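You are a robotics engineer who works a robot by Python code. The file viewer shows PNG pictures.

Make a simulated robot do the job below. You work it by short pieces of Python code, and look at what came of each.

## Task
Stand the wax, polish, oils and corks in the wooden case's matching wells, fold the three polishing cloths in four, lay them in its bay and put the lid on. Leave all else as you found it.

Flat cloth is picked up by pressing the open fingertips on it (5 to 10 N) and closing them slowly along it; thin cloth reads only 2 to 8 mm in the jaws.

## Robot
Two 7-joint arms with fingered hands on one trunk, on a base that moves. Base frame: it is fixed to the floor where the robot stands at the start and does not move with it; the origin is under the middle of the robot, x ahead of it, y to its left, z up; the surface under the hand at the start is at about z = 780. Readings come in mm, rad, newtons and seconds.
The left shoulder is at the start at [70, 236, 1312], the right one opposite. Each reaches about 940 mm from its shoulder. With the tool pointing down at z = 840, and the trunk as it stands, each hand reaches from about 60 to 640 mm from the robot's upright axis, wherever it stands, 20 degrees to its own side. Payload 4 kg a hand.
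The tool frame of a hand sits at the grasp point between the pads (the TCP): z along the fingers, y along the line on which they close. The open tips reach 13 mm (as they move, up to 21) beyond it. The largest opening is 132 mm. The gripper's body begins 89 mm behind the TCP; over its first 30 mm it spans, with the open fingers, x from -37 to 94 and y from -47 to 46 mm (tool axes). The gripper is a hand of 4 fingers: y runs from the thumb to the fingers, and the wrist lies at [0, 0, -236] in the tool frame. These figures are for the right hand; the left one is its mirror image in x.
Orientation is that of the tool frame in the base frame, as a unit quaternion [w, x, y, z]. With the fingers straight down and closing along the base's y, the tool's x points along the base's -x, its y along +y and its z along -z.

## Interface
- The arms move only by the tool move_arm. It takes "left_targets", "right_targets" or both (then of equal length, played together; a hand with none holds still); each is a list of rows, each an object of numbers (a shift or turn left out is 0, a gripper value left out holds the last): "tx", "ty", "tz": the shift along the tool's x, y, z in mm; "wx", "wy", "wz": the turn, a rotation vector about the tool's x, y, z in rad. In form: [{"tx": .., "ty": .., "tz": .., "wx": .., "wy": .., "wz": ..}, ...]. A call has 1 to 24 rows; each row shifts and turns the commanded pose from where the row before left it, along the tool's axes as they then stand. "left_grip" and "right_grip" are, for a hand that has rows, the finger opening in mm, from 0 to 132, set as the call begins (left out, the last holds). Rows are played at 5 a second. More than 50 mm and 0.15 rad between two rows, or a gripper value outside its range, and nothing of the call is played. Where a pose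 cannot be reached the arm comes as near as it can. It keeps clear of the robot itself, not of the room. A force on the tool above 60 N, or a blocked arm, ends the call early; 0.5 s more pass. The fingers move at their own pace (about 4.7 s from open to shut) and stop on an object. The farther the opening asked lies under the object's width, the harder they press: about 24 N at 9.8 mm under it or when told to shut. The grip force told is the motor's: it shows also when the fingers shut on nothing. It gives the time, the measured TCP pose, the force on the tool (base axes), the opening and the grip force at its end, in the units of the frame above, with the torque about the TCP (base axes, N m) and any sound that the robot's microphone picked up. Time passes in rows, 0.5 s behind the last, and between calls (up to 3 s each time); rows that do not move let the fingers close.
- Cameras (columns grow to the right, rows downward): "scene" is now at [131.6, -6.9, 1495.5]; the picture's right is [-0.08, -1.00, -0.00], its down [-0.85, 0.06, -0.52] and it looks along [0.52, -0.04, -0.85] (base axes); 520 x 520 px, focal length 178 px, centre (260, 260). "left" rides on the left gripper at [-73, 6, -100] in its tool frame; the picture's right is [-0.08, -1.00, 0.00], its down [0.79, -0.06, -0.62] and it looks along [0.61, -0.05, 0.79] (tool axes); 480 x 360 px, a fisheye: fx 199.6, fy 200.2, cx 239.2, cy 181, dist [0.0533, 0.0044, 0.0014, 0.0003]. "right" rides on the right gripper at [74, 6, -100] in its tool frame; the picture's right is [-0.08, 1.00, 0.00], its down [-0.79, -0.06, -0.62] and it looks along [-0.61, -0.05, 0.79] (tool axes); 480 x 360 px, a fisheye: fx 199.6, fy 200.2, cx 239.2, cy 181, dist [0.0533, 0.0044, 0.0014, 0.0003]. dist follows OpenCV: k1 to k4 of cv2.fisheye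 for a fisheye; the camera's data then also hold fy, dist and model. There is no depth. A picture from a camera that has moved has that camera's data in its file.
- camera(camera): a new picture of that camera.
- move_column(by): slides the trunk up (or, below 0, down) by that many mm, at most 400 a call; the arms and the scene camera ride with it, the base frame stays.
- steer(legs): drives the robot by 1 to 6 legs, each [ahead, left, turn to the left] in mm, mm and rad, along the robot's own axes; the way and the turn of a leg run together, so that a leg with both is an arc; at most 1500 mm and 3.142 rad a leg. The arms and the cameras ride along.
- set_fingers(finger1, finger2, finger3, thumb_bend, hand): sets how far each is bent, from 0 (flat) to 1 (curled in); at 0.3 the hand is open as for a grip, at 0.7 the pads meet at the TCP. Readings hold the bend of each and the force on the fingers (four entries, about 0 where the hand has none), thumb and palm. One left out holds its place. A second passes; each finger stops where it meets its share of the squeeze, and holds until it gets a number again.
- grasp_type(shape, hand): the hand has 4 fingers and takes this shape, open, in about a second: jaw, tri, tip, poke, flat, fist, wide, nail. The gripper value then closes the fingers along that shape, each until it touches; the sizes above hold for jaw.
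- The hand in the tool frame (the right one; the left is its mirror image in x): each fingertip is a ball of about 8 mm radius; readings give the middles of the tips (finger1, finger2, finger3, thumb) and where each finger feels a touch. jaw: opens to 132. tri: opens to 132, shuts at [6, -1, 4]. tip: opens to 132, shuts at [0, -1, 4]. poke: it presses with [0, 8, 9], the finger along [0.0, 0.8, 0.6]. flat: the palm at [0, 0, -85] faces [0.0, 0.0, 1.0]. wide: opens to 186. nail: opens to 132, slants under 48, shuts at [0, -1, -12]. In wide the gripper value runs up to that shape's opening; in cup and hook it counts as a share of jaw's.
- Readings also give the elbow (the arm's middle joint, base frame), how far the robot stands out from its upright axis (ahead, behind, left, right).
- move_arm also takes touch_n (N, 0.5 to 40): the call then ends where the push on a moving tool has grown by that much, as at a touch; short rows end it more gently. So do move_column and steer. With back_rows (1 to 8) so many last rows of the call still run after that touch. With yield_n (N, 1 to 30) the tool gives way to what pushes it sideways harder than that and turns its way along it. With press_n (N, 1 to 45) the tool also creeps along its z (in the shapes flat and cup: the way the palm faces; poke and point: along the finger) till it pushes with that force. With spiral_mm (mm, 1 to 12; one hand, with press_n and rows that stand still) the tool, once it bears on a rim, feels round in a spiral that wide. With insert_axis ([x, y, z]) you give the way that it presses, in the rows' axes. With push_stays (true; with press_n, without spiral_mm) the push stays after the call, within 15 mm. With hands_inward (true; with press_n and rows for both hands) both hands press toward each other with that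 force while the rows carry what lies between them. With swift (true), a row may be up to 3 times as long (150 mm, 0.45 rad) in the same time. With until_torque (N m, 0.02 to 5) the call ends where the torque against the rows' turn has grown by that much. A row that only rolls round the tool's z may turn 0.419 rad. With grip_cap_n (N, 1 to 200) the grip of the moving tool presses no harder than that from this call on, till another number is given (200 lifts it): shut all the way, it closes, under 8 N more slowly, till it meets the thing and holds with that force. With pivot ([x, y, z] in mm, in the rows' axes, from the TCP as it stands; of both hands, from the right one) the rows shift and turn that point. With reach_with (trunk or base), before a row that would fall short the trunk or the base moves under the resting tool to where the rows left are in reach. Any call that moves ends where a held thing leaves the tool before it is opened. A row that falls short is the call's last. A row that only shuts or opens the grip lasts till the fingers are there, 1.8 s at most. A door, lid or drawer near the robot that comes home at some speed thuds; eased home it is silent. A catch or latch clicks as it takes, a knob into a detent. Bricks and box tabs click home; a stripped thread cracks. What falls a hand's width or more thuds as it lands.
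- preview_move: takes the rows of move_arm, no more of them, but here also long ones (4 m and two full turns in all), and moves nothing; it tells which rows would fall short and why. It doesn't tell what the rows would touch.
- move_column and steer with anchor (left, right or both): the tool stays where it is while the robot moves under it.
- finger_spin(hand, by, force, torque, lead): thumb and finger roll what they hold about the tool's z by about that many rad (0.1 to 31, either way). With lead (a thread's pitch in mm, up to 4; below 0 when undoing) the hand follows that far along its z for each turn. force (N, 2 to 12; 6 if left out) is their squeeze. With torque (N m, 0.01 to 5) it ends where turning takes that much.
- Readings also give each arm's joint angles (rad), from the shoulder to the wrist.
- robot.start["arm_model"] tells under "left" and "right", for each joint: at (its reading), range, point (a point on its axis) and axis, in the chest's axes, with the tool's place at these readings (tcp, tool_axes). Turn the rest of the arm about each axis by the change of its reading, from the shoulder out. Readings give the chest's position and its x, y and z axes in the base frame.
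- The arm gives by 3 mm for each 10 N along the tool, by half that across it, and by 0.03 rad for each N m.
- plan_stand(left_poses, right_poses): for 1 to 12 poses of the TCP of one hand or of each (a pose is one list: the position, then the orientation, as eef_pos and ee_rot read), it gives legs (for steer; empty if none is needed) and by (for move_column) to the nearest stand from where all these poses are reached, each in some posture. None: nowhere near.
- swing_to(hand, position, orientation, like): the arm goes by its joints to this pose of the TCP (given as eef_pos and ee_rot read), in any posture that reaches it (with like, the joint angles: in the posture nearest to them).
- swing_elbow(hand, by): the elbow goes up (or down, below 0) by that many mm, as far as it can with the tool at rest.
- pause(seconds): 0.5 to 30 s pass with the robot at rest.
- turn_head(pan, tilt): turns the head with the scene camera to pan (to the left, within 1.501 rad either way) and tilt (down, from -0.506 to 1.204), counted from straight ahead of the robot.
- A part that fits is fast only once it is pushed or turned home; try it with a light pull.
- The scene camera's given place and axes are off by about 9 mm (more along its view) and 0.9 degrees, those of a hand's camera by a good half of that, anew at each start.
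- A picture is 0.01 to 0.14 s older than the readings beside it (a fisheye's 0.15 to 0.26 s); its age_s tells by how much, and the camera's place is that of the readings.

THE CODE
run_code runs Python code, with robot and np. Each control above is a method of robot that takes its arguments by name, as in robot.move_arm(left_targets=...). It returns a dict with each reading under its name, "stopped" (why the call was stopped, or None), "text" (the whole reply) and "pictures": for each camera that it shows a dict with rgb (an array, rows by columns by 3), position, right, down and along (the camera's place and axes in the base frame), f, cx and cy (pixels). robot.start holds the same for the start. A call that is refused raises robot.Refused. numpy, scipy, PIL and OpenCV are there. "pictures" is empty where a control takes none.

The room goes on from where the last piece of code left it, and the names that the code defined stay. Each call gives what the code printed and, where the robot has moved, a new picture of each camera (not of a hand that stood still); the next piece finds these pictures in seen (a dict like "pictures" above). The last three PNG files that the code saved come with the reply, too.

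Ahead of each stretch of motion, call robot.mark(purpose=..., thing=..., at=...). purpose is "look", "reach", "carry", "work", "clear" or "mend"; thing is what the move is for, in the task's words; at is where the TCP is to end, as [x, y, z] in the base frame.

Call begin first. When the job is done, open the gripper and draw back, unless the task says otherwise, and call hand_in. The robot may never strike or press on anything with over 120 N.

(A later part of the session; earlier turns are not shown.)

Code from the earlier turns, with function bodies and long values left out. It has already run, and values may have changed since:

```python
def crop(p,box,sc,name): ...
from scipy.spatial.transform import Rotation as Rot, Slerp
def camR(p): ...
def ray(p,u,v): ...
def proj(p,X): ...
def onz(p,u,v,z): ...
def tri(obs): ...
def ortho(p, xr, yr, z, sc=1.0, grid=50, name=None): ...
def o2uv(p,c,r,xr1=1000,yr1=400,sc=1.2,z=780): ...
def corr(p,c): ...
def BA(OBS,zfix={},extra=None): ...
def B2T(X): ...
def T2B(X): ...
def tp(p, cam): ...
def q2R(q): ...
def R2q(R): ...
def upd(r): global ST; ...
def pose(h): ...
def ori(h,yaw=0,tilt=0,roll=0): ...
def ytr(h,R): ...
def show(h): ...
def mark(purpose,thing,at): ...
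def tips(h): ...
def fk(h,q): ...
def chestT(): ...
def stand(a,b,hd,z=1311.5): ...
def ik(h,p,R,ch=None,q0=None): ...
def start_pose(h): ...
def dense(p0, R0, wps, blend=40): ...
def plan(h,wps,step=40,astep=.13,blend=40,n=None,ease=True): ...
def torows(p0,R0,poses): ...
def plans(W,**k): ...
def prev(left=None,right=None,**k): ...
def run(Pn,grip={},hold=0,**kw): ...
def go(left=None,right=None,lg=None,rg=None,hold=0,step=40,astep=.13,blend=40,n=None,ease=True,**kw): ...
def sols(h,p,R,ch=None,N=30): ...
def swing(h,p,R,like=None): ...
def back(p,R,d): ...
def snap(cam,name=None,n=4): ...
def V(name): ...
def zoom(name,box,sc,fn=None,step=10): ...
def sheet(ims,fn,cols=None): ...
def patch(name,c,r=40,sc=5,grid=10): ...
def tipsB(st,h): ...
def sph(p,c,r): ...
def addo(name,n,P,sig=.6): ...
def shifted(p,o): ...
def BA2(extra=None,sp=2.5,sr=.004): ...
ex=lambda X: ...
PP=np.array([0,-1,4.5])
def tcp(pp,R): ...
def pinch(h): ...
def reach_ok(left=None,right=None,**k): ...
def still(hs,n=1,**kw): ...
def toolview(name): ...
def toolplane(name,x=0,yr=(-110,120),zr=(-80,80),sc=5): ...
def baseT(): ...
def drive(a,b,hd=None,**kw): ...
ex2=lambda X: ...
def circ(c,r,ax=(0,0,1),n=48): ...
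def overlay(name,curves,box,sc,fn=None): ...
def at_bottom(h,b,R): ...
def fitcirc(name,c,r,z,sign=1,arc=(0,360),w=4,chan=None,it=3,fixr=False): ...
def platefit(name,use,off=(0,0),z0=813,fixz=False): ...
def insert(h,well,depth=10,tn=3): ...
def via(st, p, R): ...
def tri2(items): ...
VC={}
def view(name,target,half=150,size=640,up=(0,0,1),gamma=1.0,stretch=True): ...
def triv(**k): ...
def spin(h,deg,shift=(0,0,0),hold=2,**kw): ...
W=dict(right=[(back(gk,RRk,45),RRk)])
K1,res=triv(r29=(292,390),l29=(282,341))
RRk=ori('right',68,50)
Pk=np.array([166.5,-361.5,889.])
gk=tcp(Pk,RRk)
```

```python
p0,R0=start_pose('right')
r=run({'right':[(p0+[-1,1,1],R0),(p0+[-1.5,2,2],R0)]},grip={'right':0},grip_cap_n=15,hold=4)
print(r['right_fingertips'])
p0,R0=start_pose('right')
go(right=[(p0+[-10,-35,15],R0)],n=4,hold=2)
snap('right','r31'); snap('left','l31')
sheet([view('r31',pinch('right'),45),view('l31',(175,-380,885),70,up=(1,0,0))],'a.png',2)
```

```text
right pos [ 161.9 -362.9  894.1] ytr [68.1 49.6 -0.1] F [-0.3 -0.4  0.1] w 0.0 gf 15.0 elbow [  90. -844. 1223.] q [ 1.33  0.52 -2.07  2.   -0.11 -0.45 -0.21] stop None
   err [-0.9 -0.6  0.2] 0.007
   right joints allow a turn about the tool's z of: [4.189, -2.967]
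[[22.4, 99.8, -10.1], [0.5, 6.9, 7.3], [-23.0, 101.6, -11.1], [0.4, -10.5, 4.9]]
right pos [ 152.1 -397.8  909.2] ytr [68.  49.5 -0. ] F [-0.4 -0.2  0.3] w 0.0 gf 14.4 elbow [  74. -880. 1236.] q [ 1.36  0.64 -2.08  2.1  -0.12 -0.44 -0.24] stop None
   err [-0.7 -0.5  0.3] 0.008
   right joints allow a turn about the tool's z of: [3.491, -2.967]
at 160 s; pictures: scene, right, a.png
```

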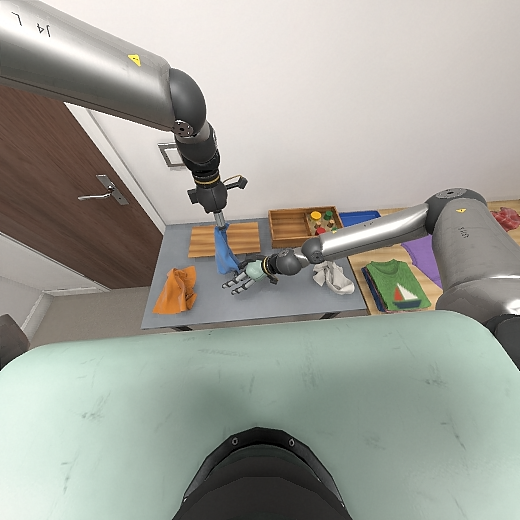

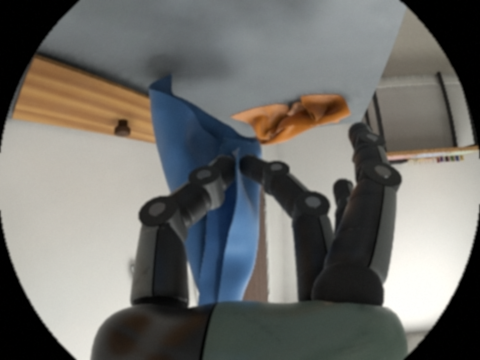

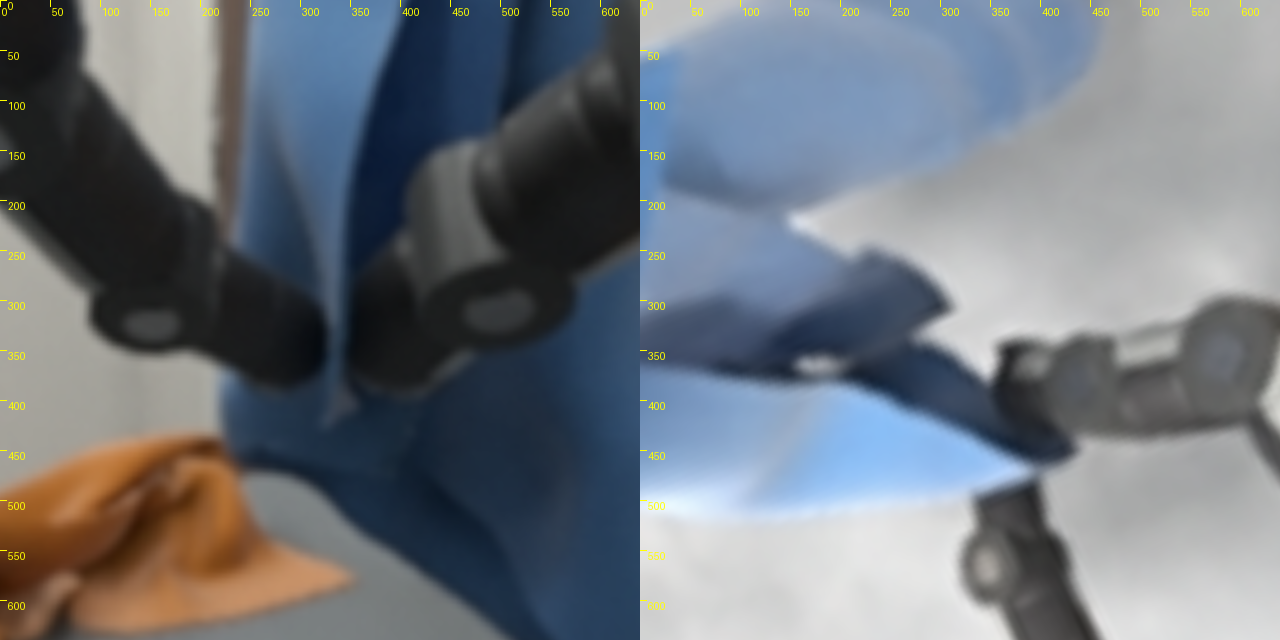

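```python
def ppose(h):
    p,R=start_pose(h); return p+R.apply(PP),R
def sm(n):
    w=np.ones(n); w[0]=.55; w[-1]=.45; return np.cumsum(w)/w.sum()
def check(Pn):
    n=len(next(iter(Pn.values()))); idx=list(range(n)) if n<=24 else sorted(set(np.linspace(0,n-1,24).round().astype(int)))
    t=robot.preview_move(**{h+'_targets':torows(*start_pose(h),[Pn[h][i] for i in idx]) for h in Pn})['text']
    ok=t.startswith('every row is in reach')
    if not ok: print('PREVIEW:',t)
    return ok
PL0,RL0=ppose('left'); PR0,RR0=ppose('right'); d0=PR0-PL0; print(PL0,PR0,np.linalg.norm(d0))
PL1=np.array([280,-355,1060.]); d1=np.array([0,-205,0.]); RR1=ori('right',90,-10)
Pn={'left':[],'right':[]}
for s in sm(22):
    pl=PL0+(PL1-PL0)*s; Rl=Rot.from_euler('z',163*s,degrees=True)*RL0
    u0=d0/np.linalg.norm(d0); u1=d1/205; om=np.arccos(u0@u1); u=(np.sin((1-s)*om)*u0+np.sin(s*om)*u1)/np.sin(om)
    rad=np.linalg.norm(d0)*(1-s)+205*s-12*np.sin(np.pi*s)
    Rr_=Slerp([0,1],Rot.concatenate([RR0,RR1]))(s)
    Pn['left'].append((tcp(pl,Rl),Rl)); Pn['right'].append((tcp(pl+u*rad,Rr_),Rr_))
if check(Pn):
    mark('work','blue polishing cloth',Pn['right'][-1][0])
    run(Pn,hold=2)
    snap('right','r32'); snap('left','l32'); snap('scene','s32')
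    sheet([view('s32',(280,-460,940),220),view('l32',(280,-460,940),200,up=(1,0,0))],'a.png',2)
```

```text
[ 214.044 -370.292 1100.5  ] [ 155.  -394.5  906. ] 204.7007992552863
left pos [ 278.2 -356.4 1064.8] ytr [-90.2  -0.2   0. ] F [-0.2  0.2 -0.5] w 5.2 gf 14.5 elbow [  98. -135. 1443.] q [ 2.01  0.34 -2.02  1.61 -1.26  0.4  -0.33] stop None
   err [-0.8 -1.4  0.3] 0.005
right pos [ 278.5 -559.1 1065.6] ytr [ 90.1 -10.2  -0.1] F [-0.3 -0.1 -0.1] w 0.0 gf 14.7 elbow [  97. -717. 1471.] q [ 2.1   0.14 -2.18  1.55 -1.25  0.48 -0.28] stop None
   err [-0.5  0.2  1.2] 0.005
   left joints allow a turn about the tool's z of: [2.967, -3.316] | right joints allow a turn about the tool's z of: [3.316, -2.967]
at 166 s; pictures: scene, right, left, a.png
```

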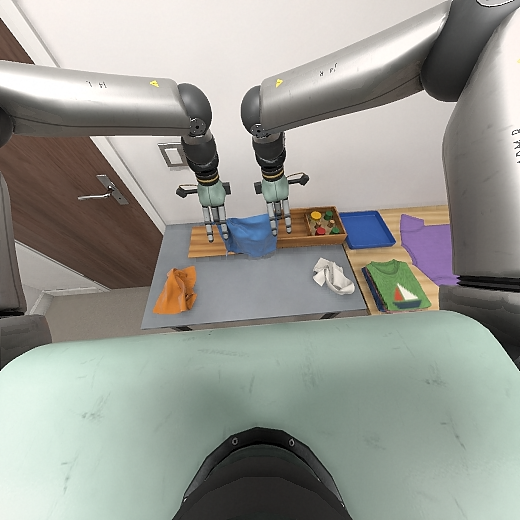

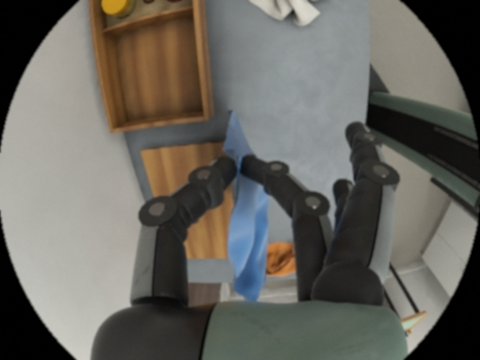

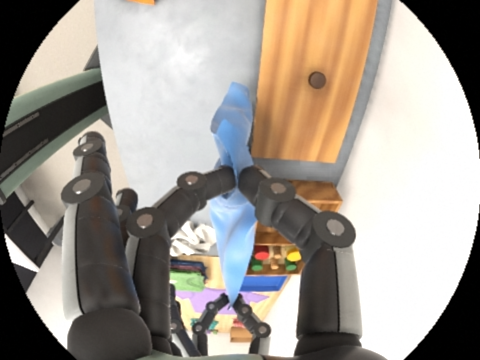

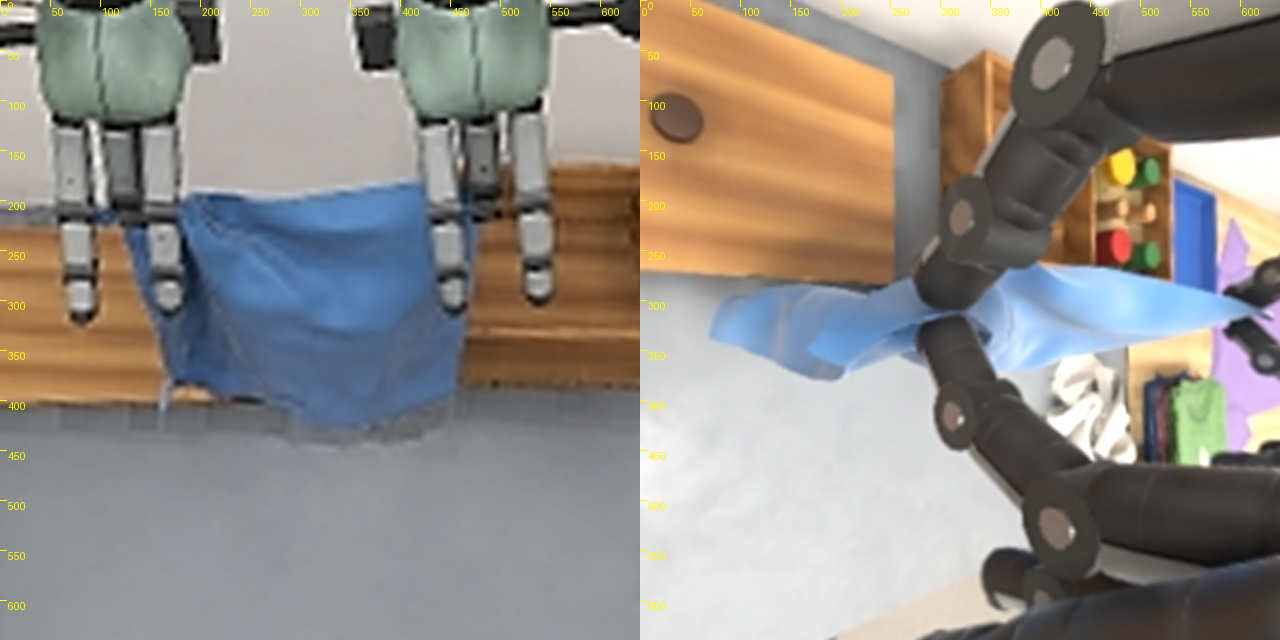

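```python
RLs=ori('left',-90,0); RRs=ori('right',90,0)
def both(pts,bl,br,RLx=None,RRx=None):
    RLx=RLx or RLs; RRx=RRx or RRs
    return dict(left=[(tcp([a,bl,z],RLx),RLx) for a,z in pts],right=[(tcp([a,br,z],RRx),RRx) for a,z in pts])
W=both([(285,1035),(130,890),(40,822),(-10,806)],-350,-562)
if reach_ok(**W,step=22):
    mark('work','blue polishing cloth',W['right'][-1][0])
    go(**W,step=22,hold=2)
    snap('right','r33'); snap('left','l33'); snap('scene','s33')
    ortho(V('s33'),(-60,340),(-660,-260),783,2.2,20,'a.png')
```

```text
left pos [ -12.4 -350.6  811. ] ytr [-90.1  -0.4  -0. ] F [-0.2  0.1 -1. ] w 5.2 gf 15.2 elbow [ 120. -138. 1256.] q [ 1.46  0.32 -2.24  2.24 -1.05 -0.51  0.25] stop None
   err [-1.4 -0.6  0.5] 0.007
right pos [ -11.2 -563.7  811.2] ytr [90.5 -0.3  0.1] F [ 0.2  0.  -0.2] w 0.0 gf 15.0 elbow [ 122. -778. 1254.] q [ 1.46  0.31 -2.23  2.24 -1.06 -0.5   0.25] stop None
   err [-0.2 -1.7  0.7] 0.01
   left joints allow a turn about the tool's z of: [3.316, -2.793] | right joints allow a turn about the tool's z of: [2.793, -3.316]
at 171 s; pictures: scene, right, left, a.png
```

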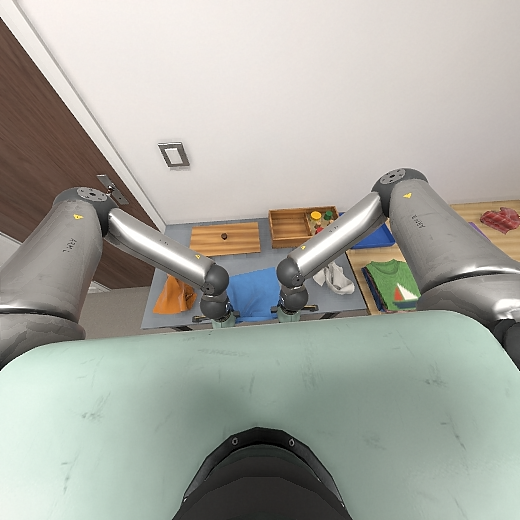

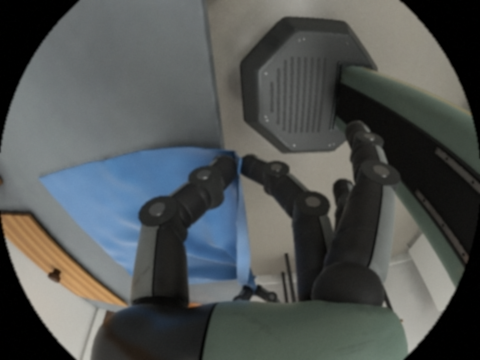

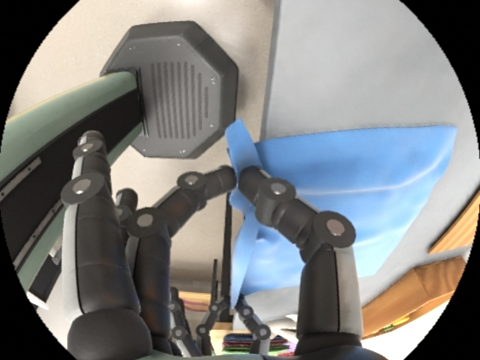

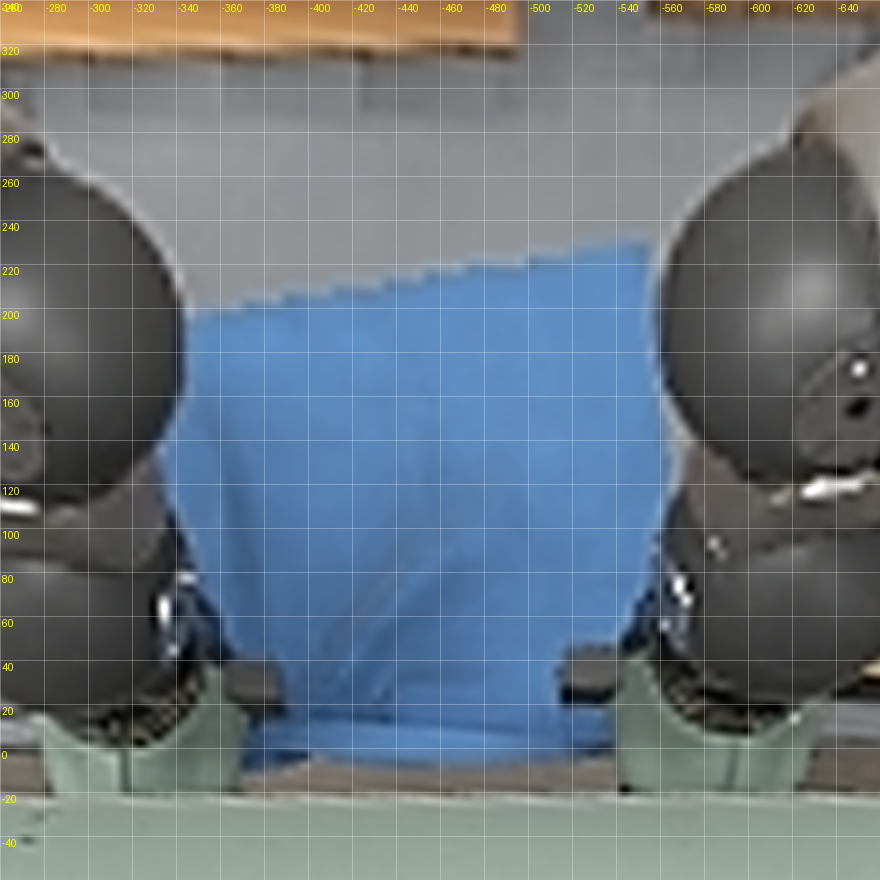

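```python
sheet([ortho(V(n),(-60,280),(-620,-260),782,1.8,20) for n in ['l33','r33']],'a.png')
print(onz(V('l33'),456.5,126,782),onz(V('r33'),38.5,178,782))
sheet([view('l33',pinch('left'),70,up=(0,0,1)),view('r33',pinch('right'),70,up=(0,0,1))],'b.png')
```

```text
[ 187.136 -295.402  782.   ] [ 226.609 -556.043  782.   ]
at 171 s; pictures: a.png, b.png
```

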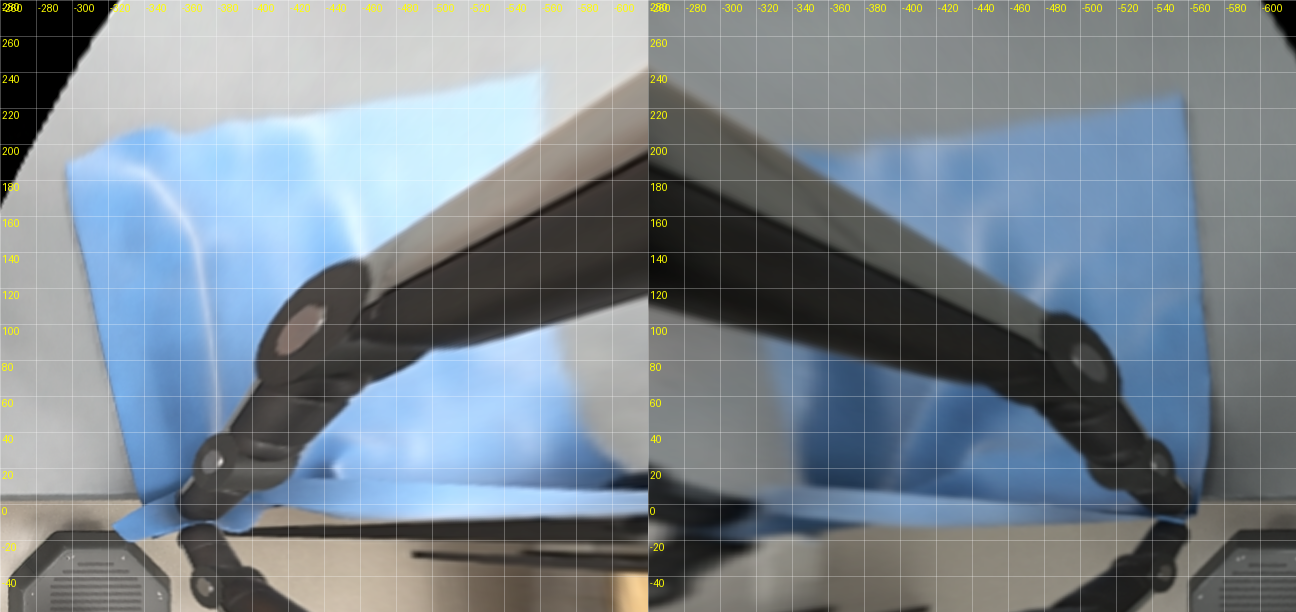

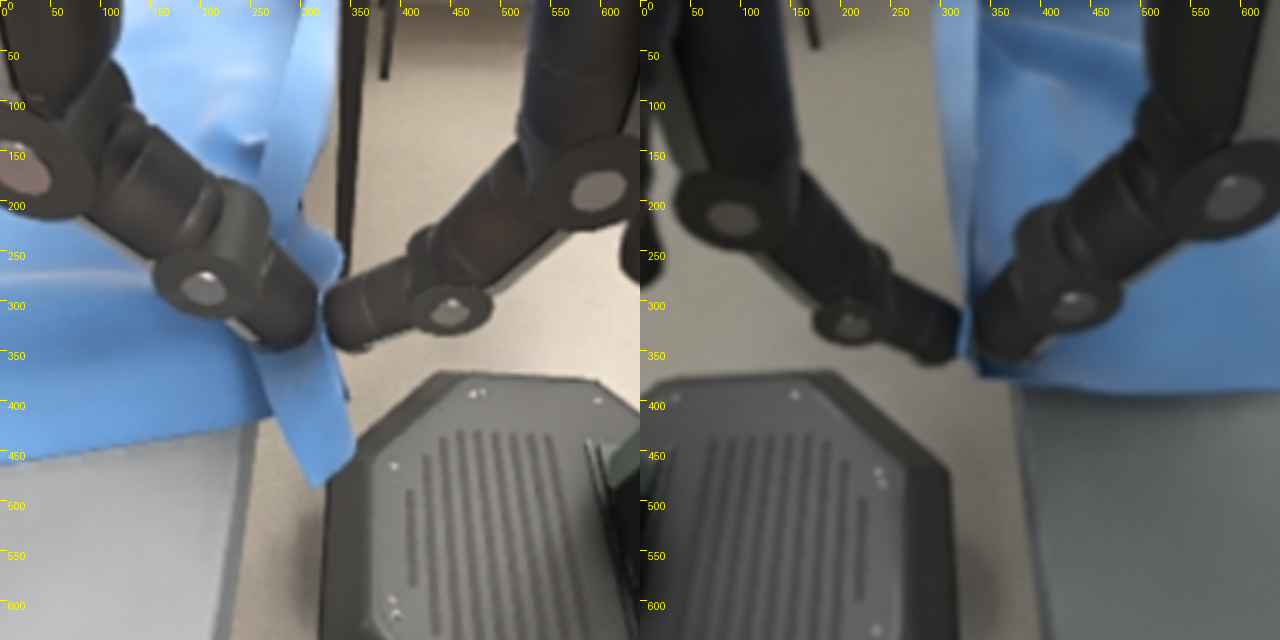

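```python
def arc(h,P1,R1,H,n=16,rot_from=.0):
    P0,R0=ppose(h); P1=np.array(P1,float); sl=Slerp([0,1],Rot.concatenate([R0,R1])); out=[]
    for s in sm(n):
        u=(1-np.cos(np.pi*s))/2*.55+.45*s; P=P0+(P1-P0)*u; P[2]+=H*np.sin(np.pi*s); R=sl(np.clip((s-rot_from)/(1-rot_from),0,1))
        out.append((tcp(P,R),R))
    return out
RLf=ori('left',-90+8.6,0,-18); RRf=ori('right',90+8.6,0,18)
Pn={'left':arc('left',[165.5,-330,804],RLf,68),'right':arc('right',[212,-542.5,803],RRf,78)}
if check(Pn):
    mark('work','blue polishing cloth',Pn['right'][-1][0])
    run(Pn,hold=2)
    snap('right','r34'); snap('left','l34'); snap('scene','s34')
    sheet([ortho(V(n),(30,280),(-620,-260),785,1.8,20) for n in ['l34','r34','s34']],'a.png',2)
```

```text
left pos [ 164.9 -330.5  809.1] ytr [-81.7  -0.1 -17.8] F [ 0.2 -0.1 -0.8] w 5.2 gf 14.8 elbow [ 121. -128. 1280.] q [ 1.52  0.35 -2.18  1.52 -1.02  0.28 -0.26] stop None
   err [-1.1 -0.6  0.5] 0.007
right pos [ 211.9 -542.8  807.9] ytr [98.7 -0.2 17.8] F [-0.2 -0.   0.2] w 0.0 gf 15.5 elbow [ 134. -700. 1273.] q [ 1.51  0.09 -2.23  1.2  -1.09  0.43 -0.58] stop None
   err [-0.5 -0.4  0.3] 0.005
   left joints allow a turn about the tool's z of: [2.967, -3.491] | right joints allow a turn about the tool's z of: [3.84, -2.618]
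at 175 s; pictures: scene, right, left, a.png
```

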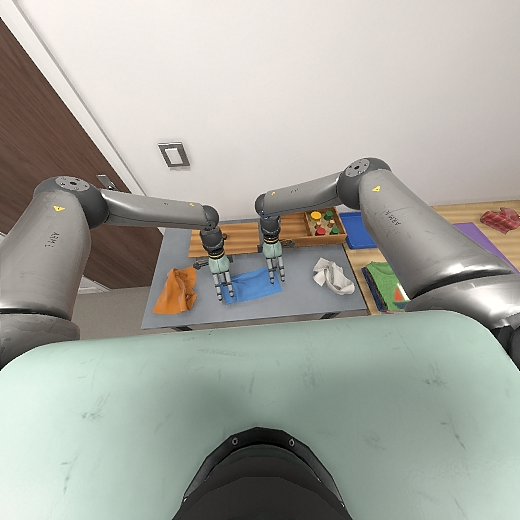

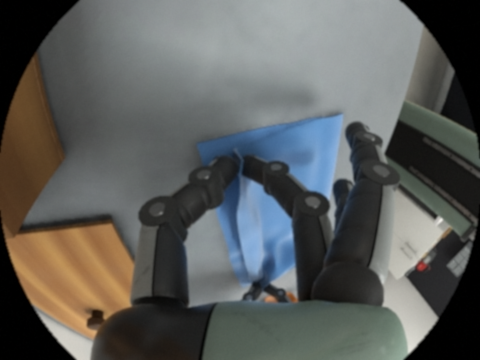

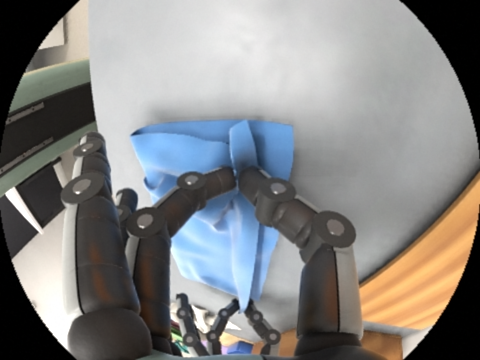

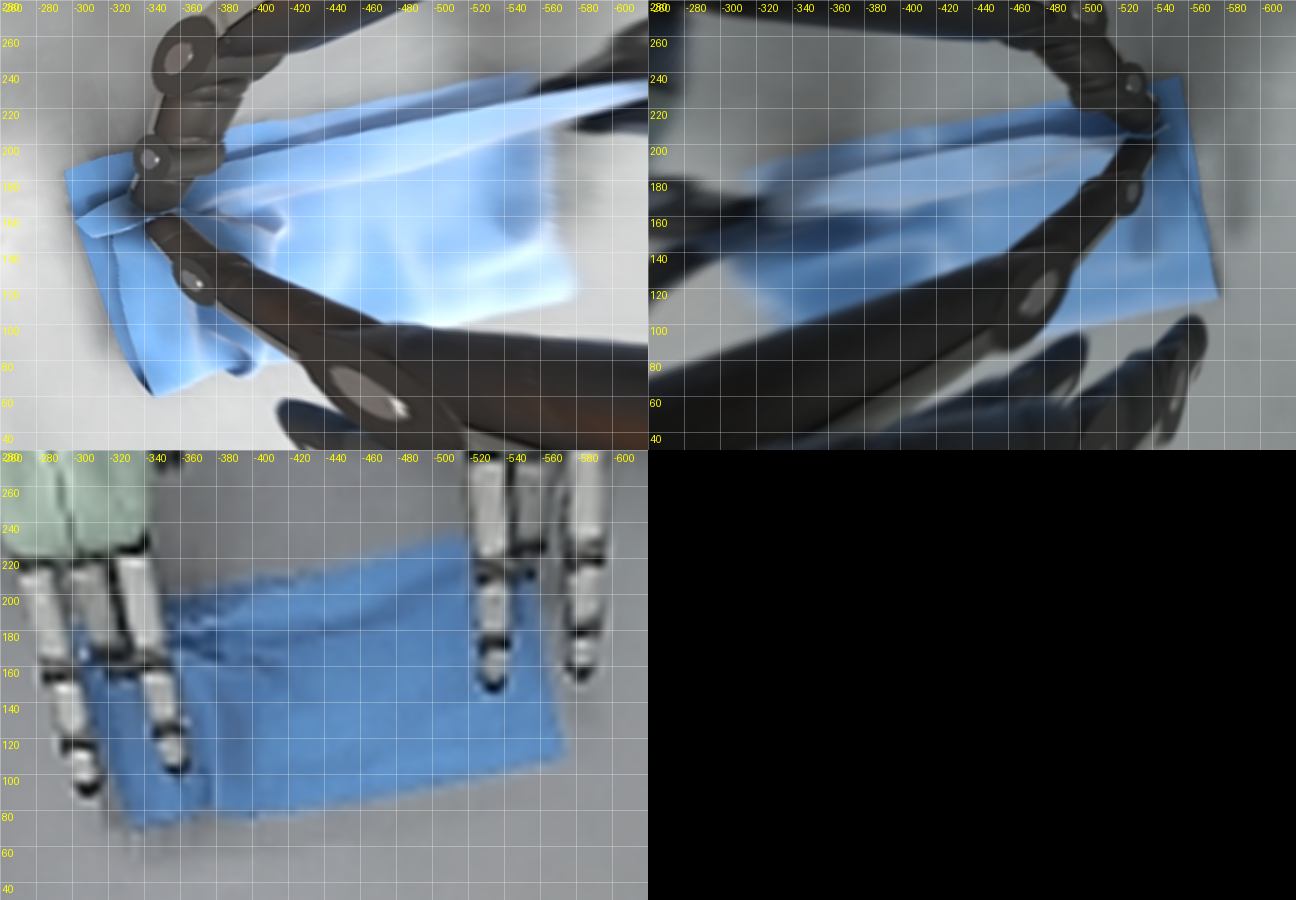

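```python
pl,Rl0=start_pose('left'); pr,Rr0=start_pose('right')
mark('clear','blue polishing cloth',pr+[20,-20,90])
run({'left':[(pl+[1,1,-3],Rl0)]*2+[(pl+[2,1,-3],Rl0)]*2,'right':[(pr+[1,0,-3],Rr0)]*2+[(pr+[2,0,-3],Rr0)]*2},grip={'left':40,'right':40})
go(left=[(pl+[15,10,40],Rl0),(pl+[10,40,100],ori('left',-81,0))],right=[(pr+[15,-10,40],Rr0),(pr+[-20,-40,100],ori('right',99,0))],hold=1,step=25)
snap('right','r35'); snap('left','l35'); snap('scene','s35')
sheet([ortho(V(n),(30,280),(-620,-260),785,1.8,20) for n in ['l35','r35','s35']],'a.png',2)
```

```text
left pos [ 167.1 -329.   805.5] ytr [-81.7  -0.1 -17.8] F [ 0.   0.3 -0.8] w 39.8 gf 0.1 elbow [ 121. -129. 1277.] q [ 1.52  0.35 -2.18  1.5  -1.02  0.29 -0.27] stop None
   err [-0.8 -0.1 -0.1] 0.007
right pos [ 214.6 -542.4  805. ] ytr [98.7 -0.2 17.8] F [-0.2 -0.  -0.1] w 40.8 gf 0.0 elbow [ 134. -697. 1271.] q [ 1.51  0.08 -2.24  1.18 -1.09  0.44 -0.59] stop None
   err [0.1 0.  0.4] 0.005
   left joints allow a turn about the tool's z of: [2.967, -3.491] | right joints allow a turn about the tool's z of: [3.84, -2.618]
left pos [ 175.9 -291.1  909.2] ytr [-81.1   0.1  -0.1] F [-0.1  0.4 -0.4] w 39.9 gf 0.1 elbow [  90.  -58. 1360.] q [ 1.78  0.57 -2.15  1.98 -1.08 -0.02 -0.07] stop None
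   err [ 0.  -1.1  0.6] 0.002
right pos [ 193.1 -582.4  907.8] ytr [99.1 -0.1  0.2] F [ 0.   0.  -0.3] w 40.8 gf 0.1 elbow [ 111. -819. 1357.] q [ 1.76  0.44 -2.12  1.88 -1.08  0.02 -0.33] stop None
   err [0.7 0.1 0.2] 0.004
   left joints allow a turn about the tool's z of: [2.967, -3.142] | right joints allow a turn about the tool's z of: [3.316, -2.793]
at 178 s; pictures: scene, right, left, a.png
```

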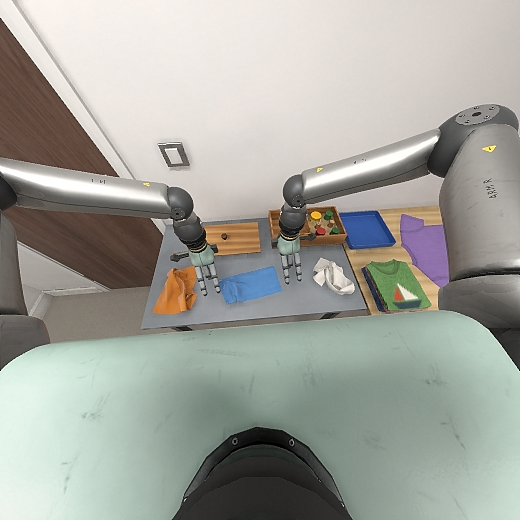

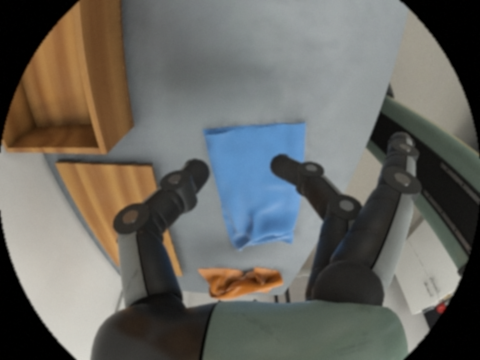

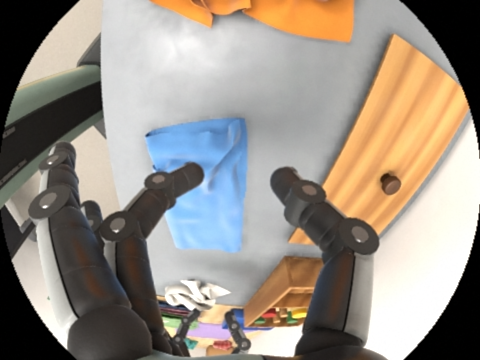

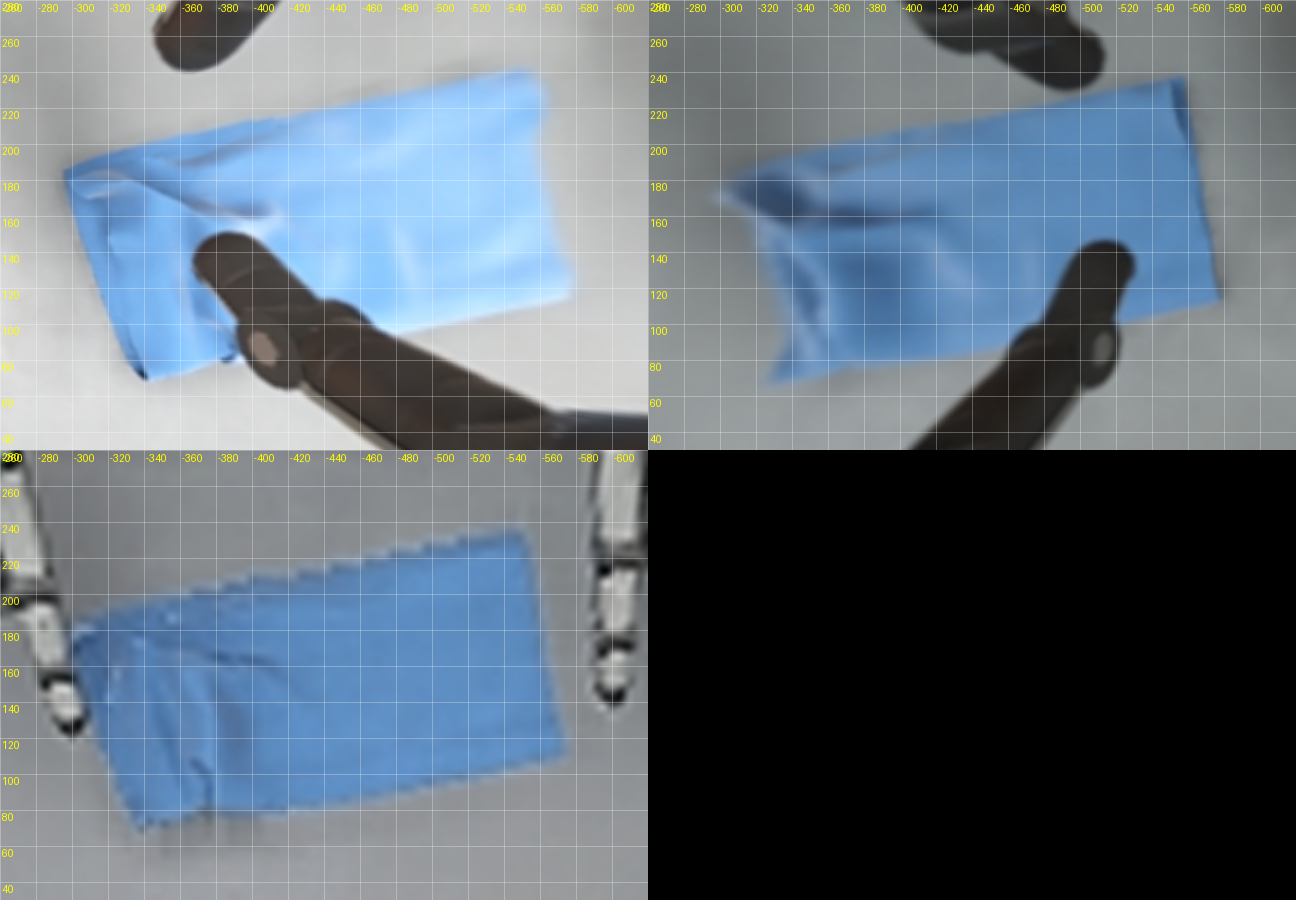

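```python
RRm=ori('right',10.6,0); gm=tcp([152,-436,796],RRm)
W=dict(left=[(np.array([150,-170,900]),ori('left',-80,25))],right=[(gm+[0,-30,70],ori('right',25,0)),(gm+[0,0,30],RRm),(gm+[0,0,2],RRm)])
if reach_ok(**W):
    mark('reach','blue polishing cloth',gm)
    go(**W,rg=40,blend=20)
    r=still(['right'],7,press_n=8)
    print(tips('right'))
    snap('right','r36',1)
    r=still(['right'],6,grip={'right':0},press_n=8,grip_cap_n=15)
    print(r['right_fingertips'])
    snap('right','r37',1); snap('left','l37',1)
    sheet([zoom('r36',(150,80,330,240),3.5),zoom('r37',(150,80,330,240),3.5)],'a.png')
```

```text
left pos [ 149.5 -170.1  900.3] ytr [-80.1  24.9   0.2] F [ 0.   0.4 -0.4] w 39.9 gf 0.2 elbow [ -90.  103. 1309.] q [ 1.68  1.29 -2.13  2.02 -0.82  0.12 -0.72] stop None
   err [-0.5 -0.1  0.3] 0.004
right pos [ 150.5 -434.9  802.8] ytr [11.  -0.3 -0.3] F [ 0.   0.  -0.1] w 40.8 gf 0.1 elbow [ 128. -690. 1235.] q [ 1.38  0.07 -1.97  1.55 -1.16 -0.18  1.29] stop None
   err [-1.3  0.1  0.3] 0.011
   left joints allow a turn about the tool's z of: [2.269, -3.665] | right joints allow a turn about the tool's z of: [1.745, -4.538]
right pos [ 151.  -434.6  793.5] ytr [11.  -0.2 -0.4] F [-0.9 -0.5  9.6] w 41.4 gf 0.1 elbow [ 126. -689. 1229.] q [ 1.36  0.06 -1.98  1.52 -1.15 -0.19  1.27] stop None
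   err [-0.8  0.4 -9. ] 0.011
   right joints allow a turn about the tool's z of: [1.92, -4.538]
[[ 108.727 -339.326  804.959]
 [ 145.396 -407.488  787.801]
 [ 154.275 -329.406  806.166]
 [ 157.086 -464.176  791.217]]
right pos [ 151.8 -435.5  793.8] ytr [11.  -0.1 -0.4] F [-0.1 -1.1  8.1] w 0.5 gf 14.6 elbow [ 126. -689. 1229.] q [ 1.36  0.07 -1.98  1.52 -1.15 -0.19  1.27] stop None
   err [ 0.8 -0.9  0.3] 0.002
   right joints allow a turn about the tool's z of: [1.92, -4.538]
[[23.2, 84.3, 0.6], [0.0, 6.0, 4.8], [-22.8, 80.6, 2.9], [0.4, -11.2, 2.8]]
at 187 s; pictures: scene, right, left, a.png
```

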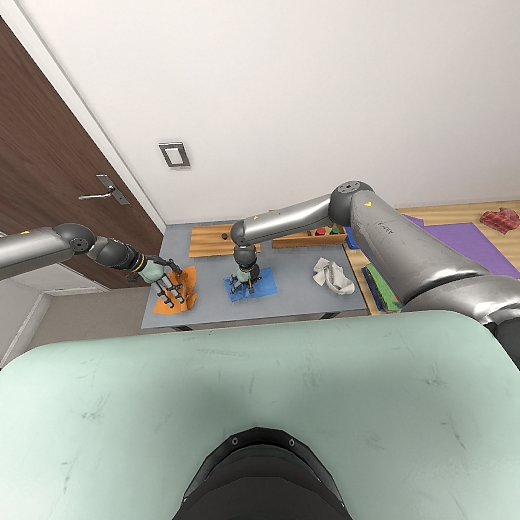

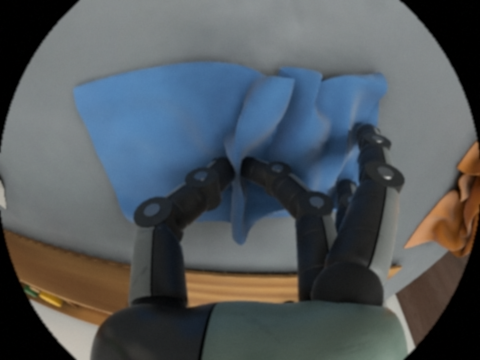

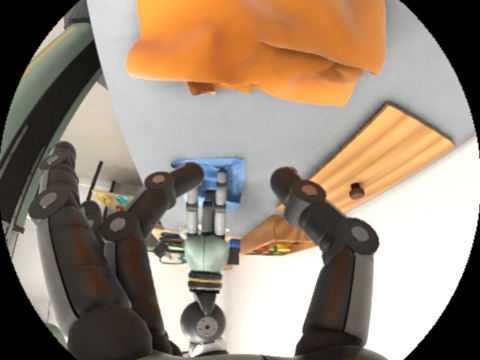

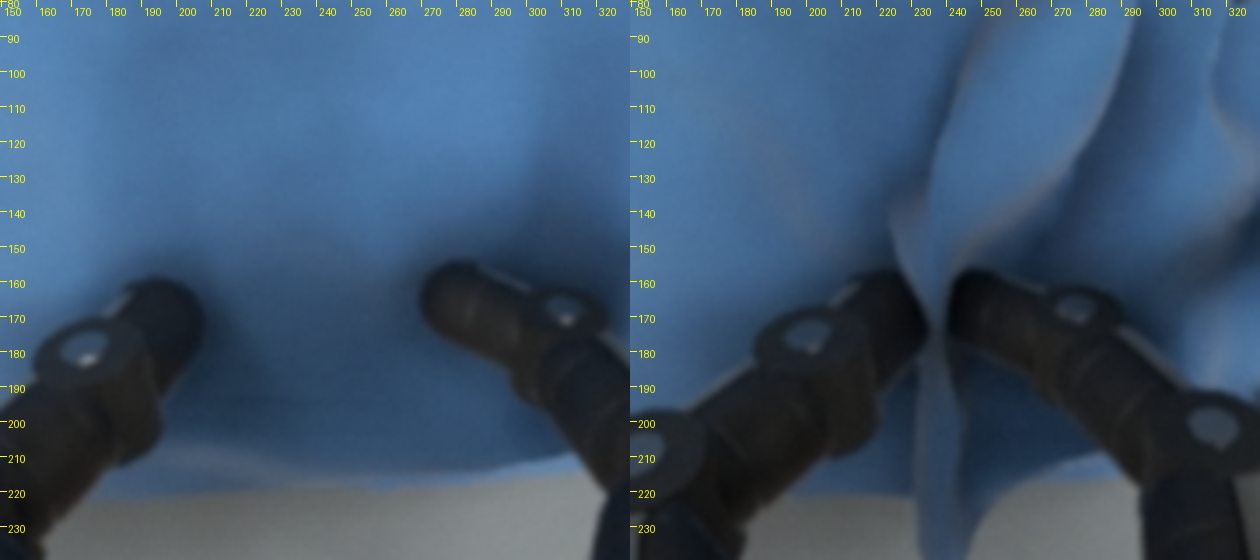

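```python
p0,_=pose('right')
mark('work','blue polishing cloth',p0+[0,0,140])
go(right=[(p0+[0,0,65],RRm)],step=14,hold=1)
snap('right','r38'); snap('left','l38'); snap('scene','s38')
sheet([view('l38',(152,-436,820),120),view('s38',(152,-436,820),150)],'a.png')
```

```text
right pos [ 150.6 -435.3  856.4] ytr [10.5 -0.2  0.1] F [-0.1 -0.1 -0.3] w 0.4 gf 15.0 elbow [ 133. -703. 1262.] q [ 1.46  0.11 -1.88  1.66 -1.25 -0.14  1.36] stop None
   err [-1.2  0.2 -2.4] 0.005
   right joints allow a turn about the tool's z of: [1.745, -4.712]
at 188 s; pictures: scene, right, a.png
```

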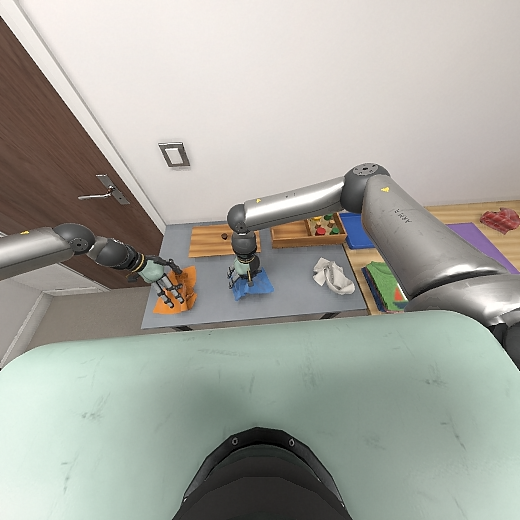

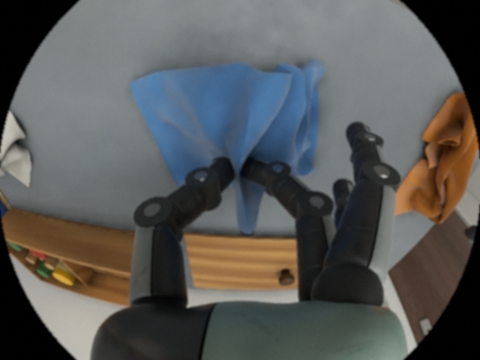

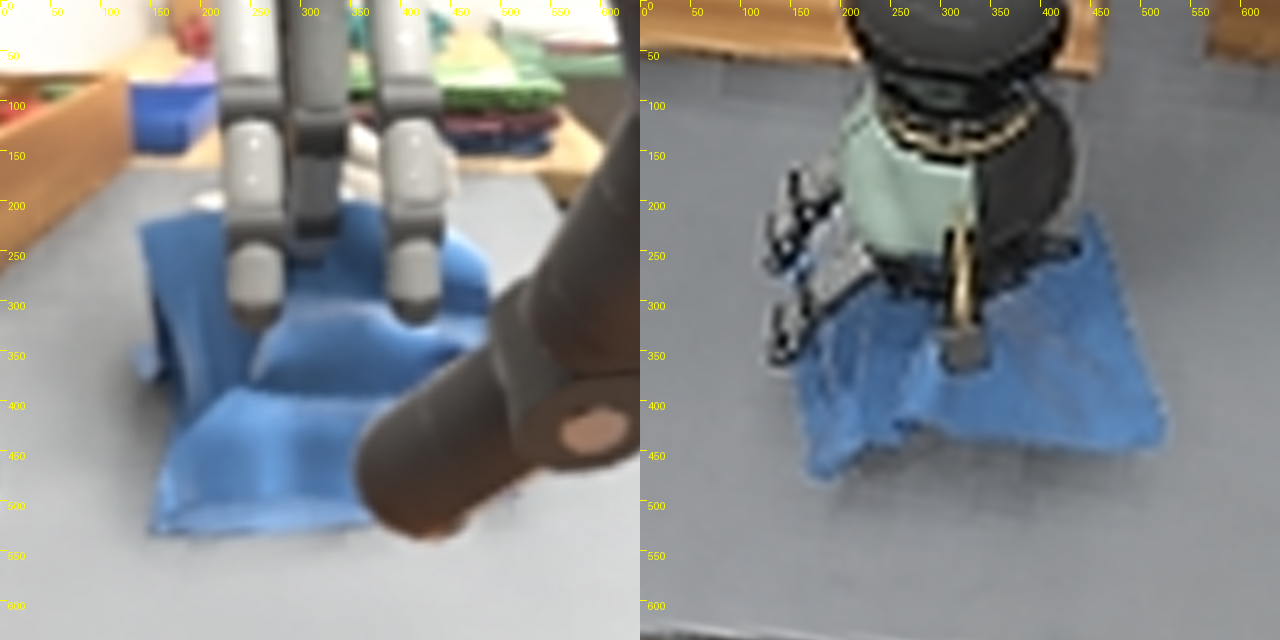

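```python
p0,_=start_pose('right')
go(right=[(np.array([p0[0],p0[1],940]),RRm)],step=18,hold=3)
snap('right','r39'); snap('left','l39'); snap('scene','s39')
sheet([view('l39',(152,-436,870),120),view('r39',(152,-436,880),120),view('s39',(152,-436,870),150)],'a.png',2)
```

```text
right pos [ 150.9 -436.   937.8] ytr [10.5 -0.2  0.1] F [-0.1  0.  -0.5] w 0.4 gf 14.3 elbow [ 134. -704. 1351.] q [ 1.72  0.11 -1.93  1.81 -1.2   0.07  1.5 ] stop None
   err [-0.9 -0.5 -2.2] 0.005
   right joints allow a turn about the tool's z of: [1.571, -4.887]
at 191 s; pictures: scene, right, a.png
```

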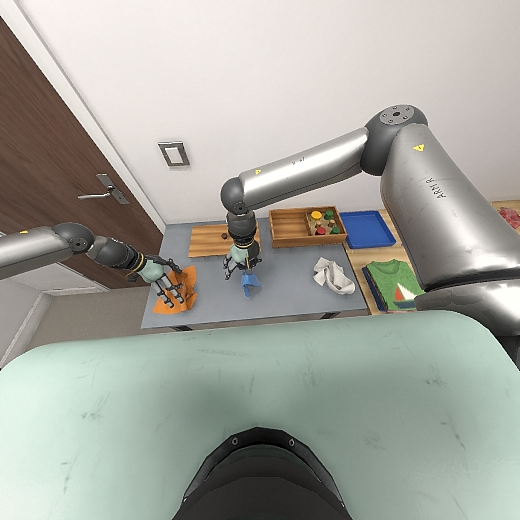

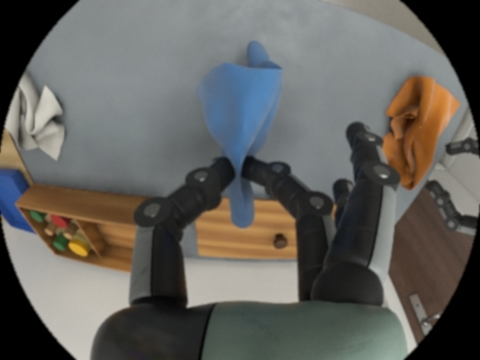

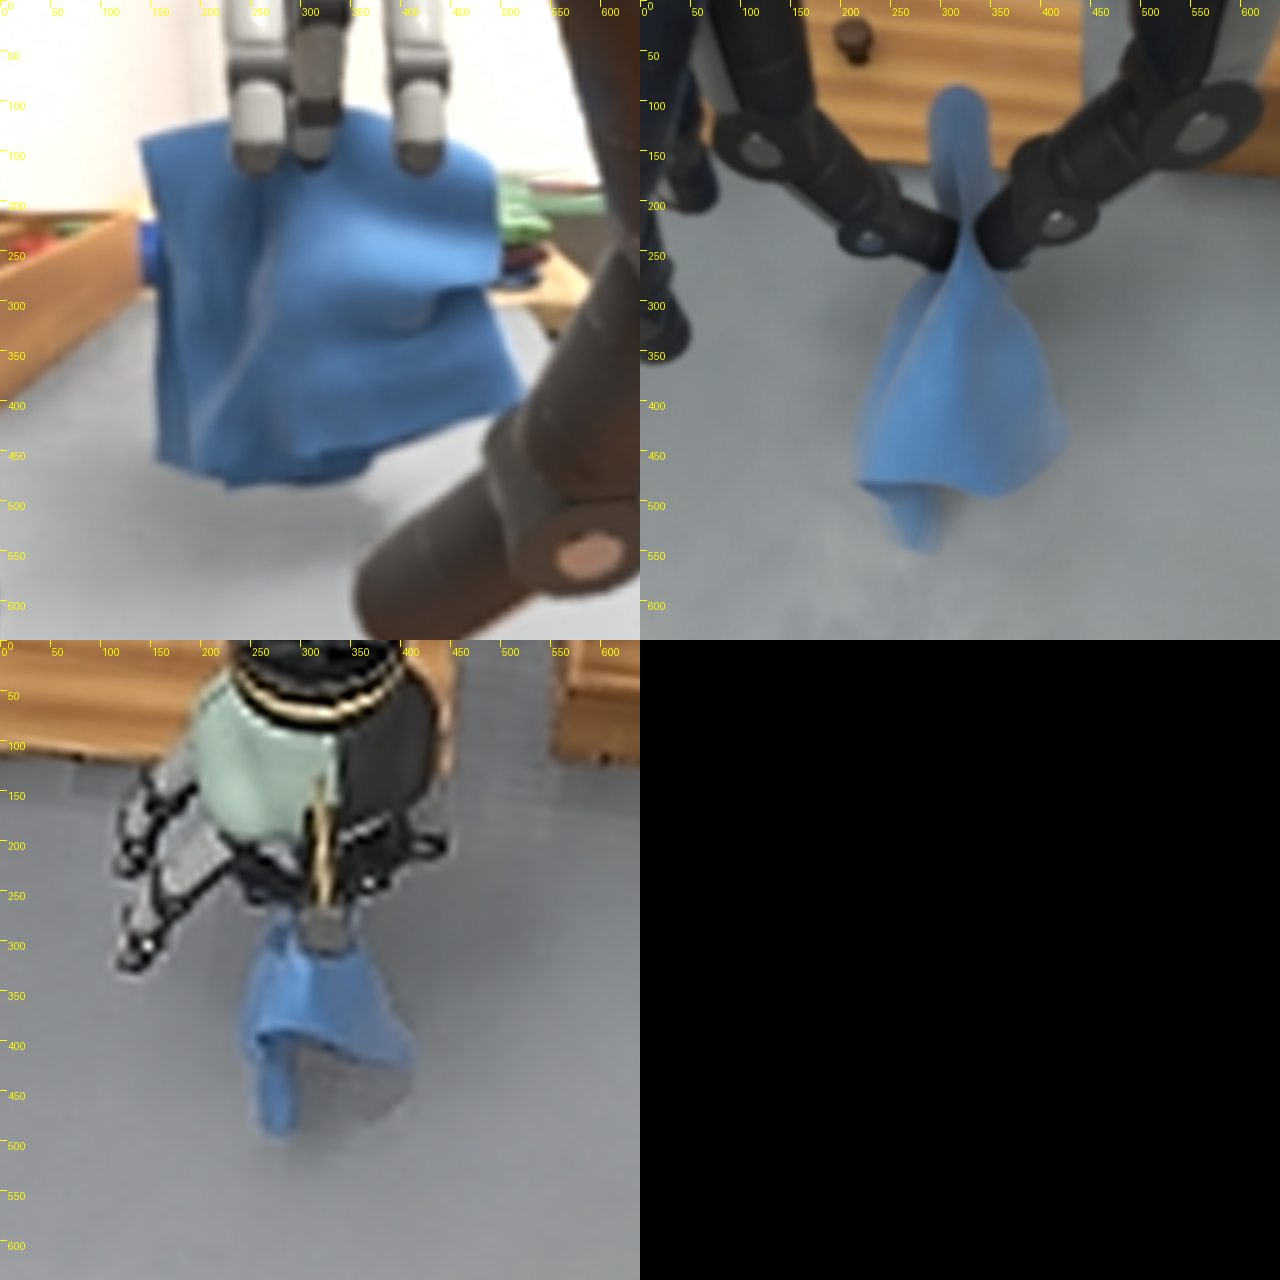

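```python
Rb1=ori('right',0,8,12); Rb2=ori('right',0,8,18); Rb3=ori('right',0,8,8)
def P_(p,R): return (tcp(p,R),R)
W=dict(right=[P_([230,-490,975],ori('right',5,3,3)),P_([420,-590,1000],Rb1),P_([433,-596,945],Rb1)])
W2=[P_([433,-603,915],Rb1),P_([433,-662,846],Rb2),P_([433,-692,816],Rb3)]
if reach_ok(right=W['right']+W2):
    mark('carry','blue polishing cloth',W2[-1][0])
    go(**W,step=28,hold=3)
    snap('right','r40'); snap('left','l40'); snap('scene','s40')
    sheet([ortho(V('r40'),(310,560),(-800,-520),848,2.2,20),view('s40',(433,-640,850),150)],'a.png',2)
```

```text
right pos [ 431.8 -598.   946.1] ytr [-0.2  8.2 12.2] F [ 0.1  0.1 -0.3] w 0.3 gf 15.0 elbow [ 126. -775. 1330.] q [ 1.66  0.32 -2.05  1.   -0.96  0.37  0.8 ] stop None
   err [-0.6 -2.  -3.5] 0.006
   right joints allow a turn about the tool's z of: [2.618, -4.189]
at 197 s; pictures: scene, right, a.png
```

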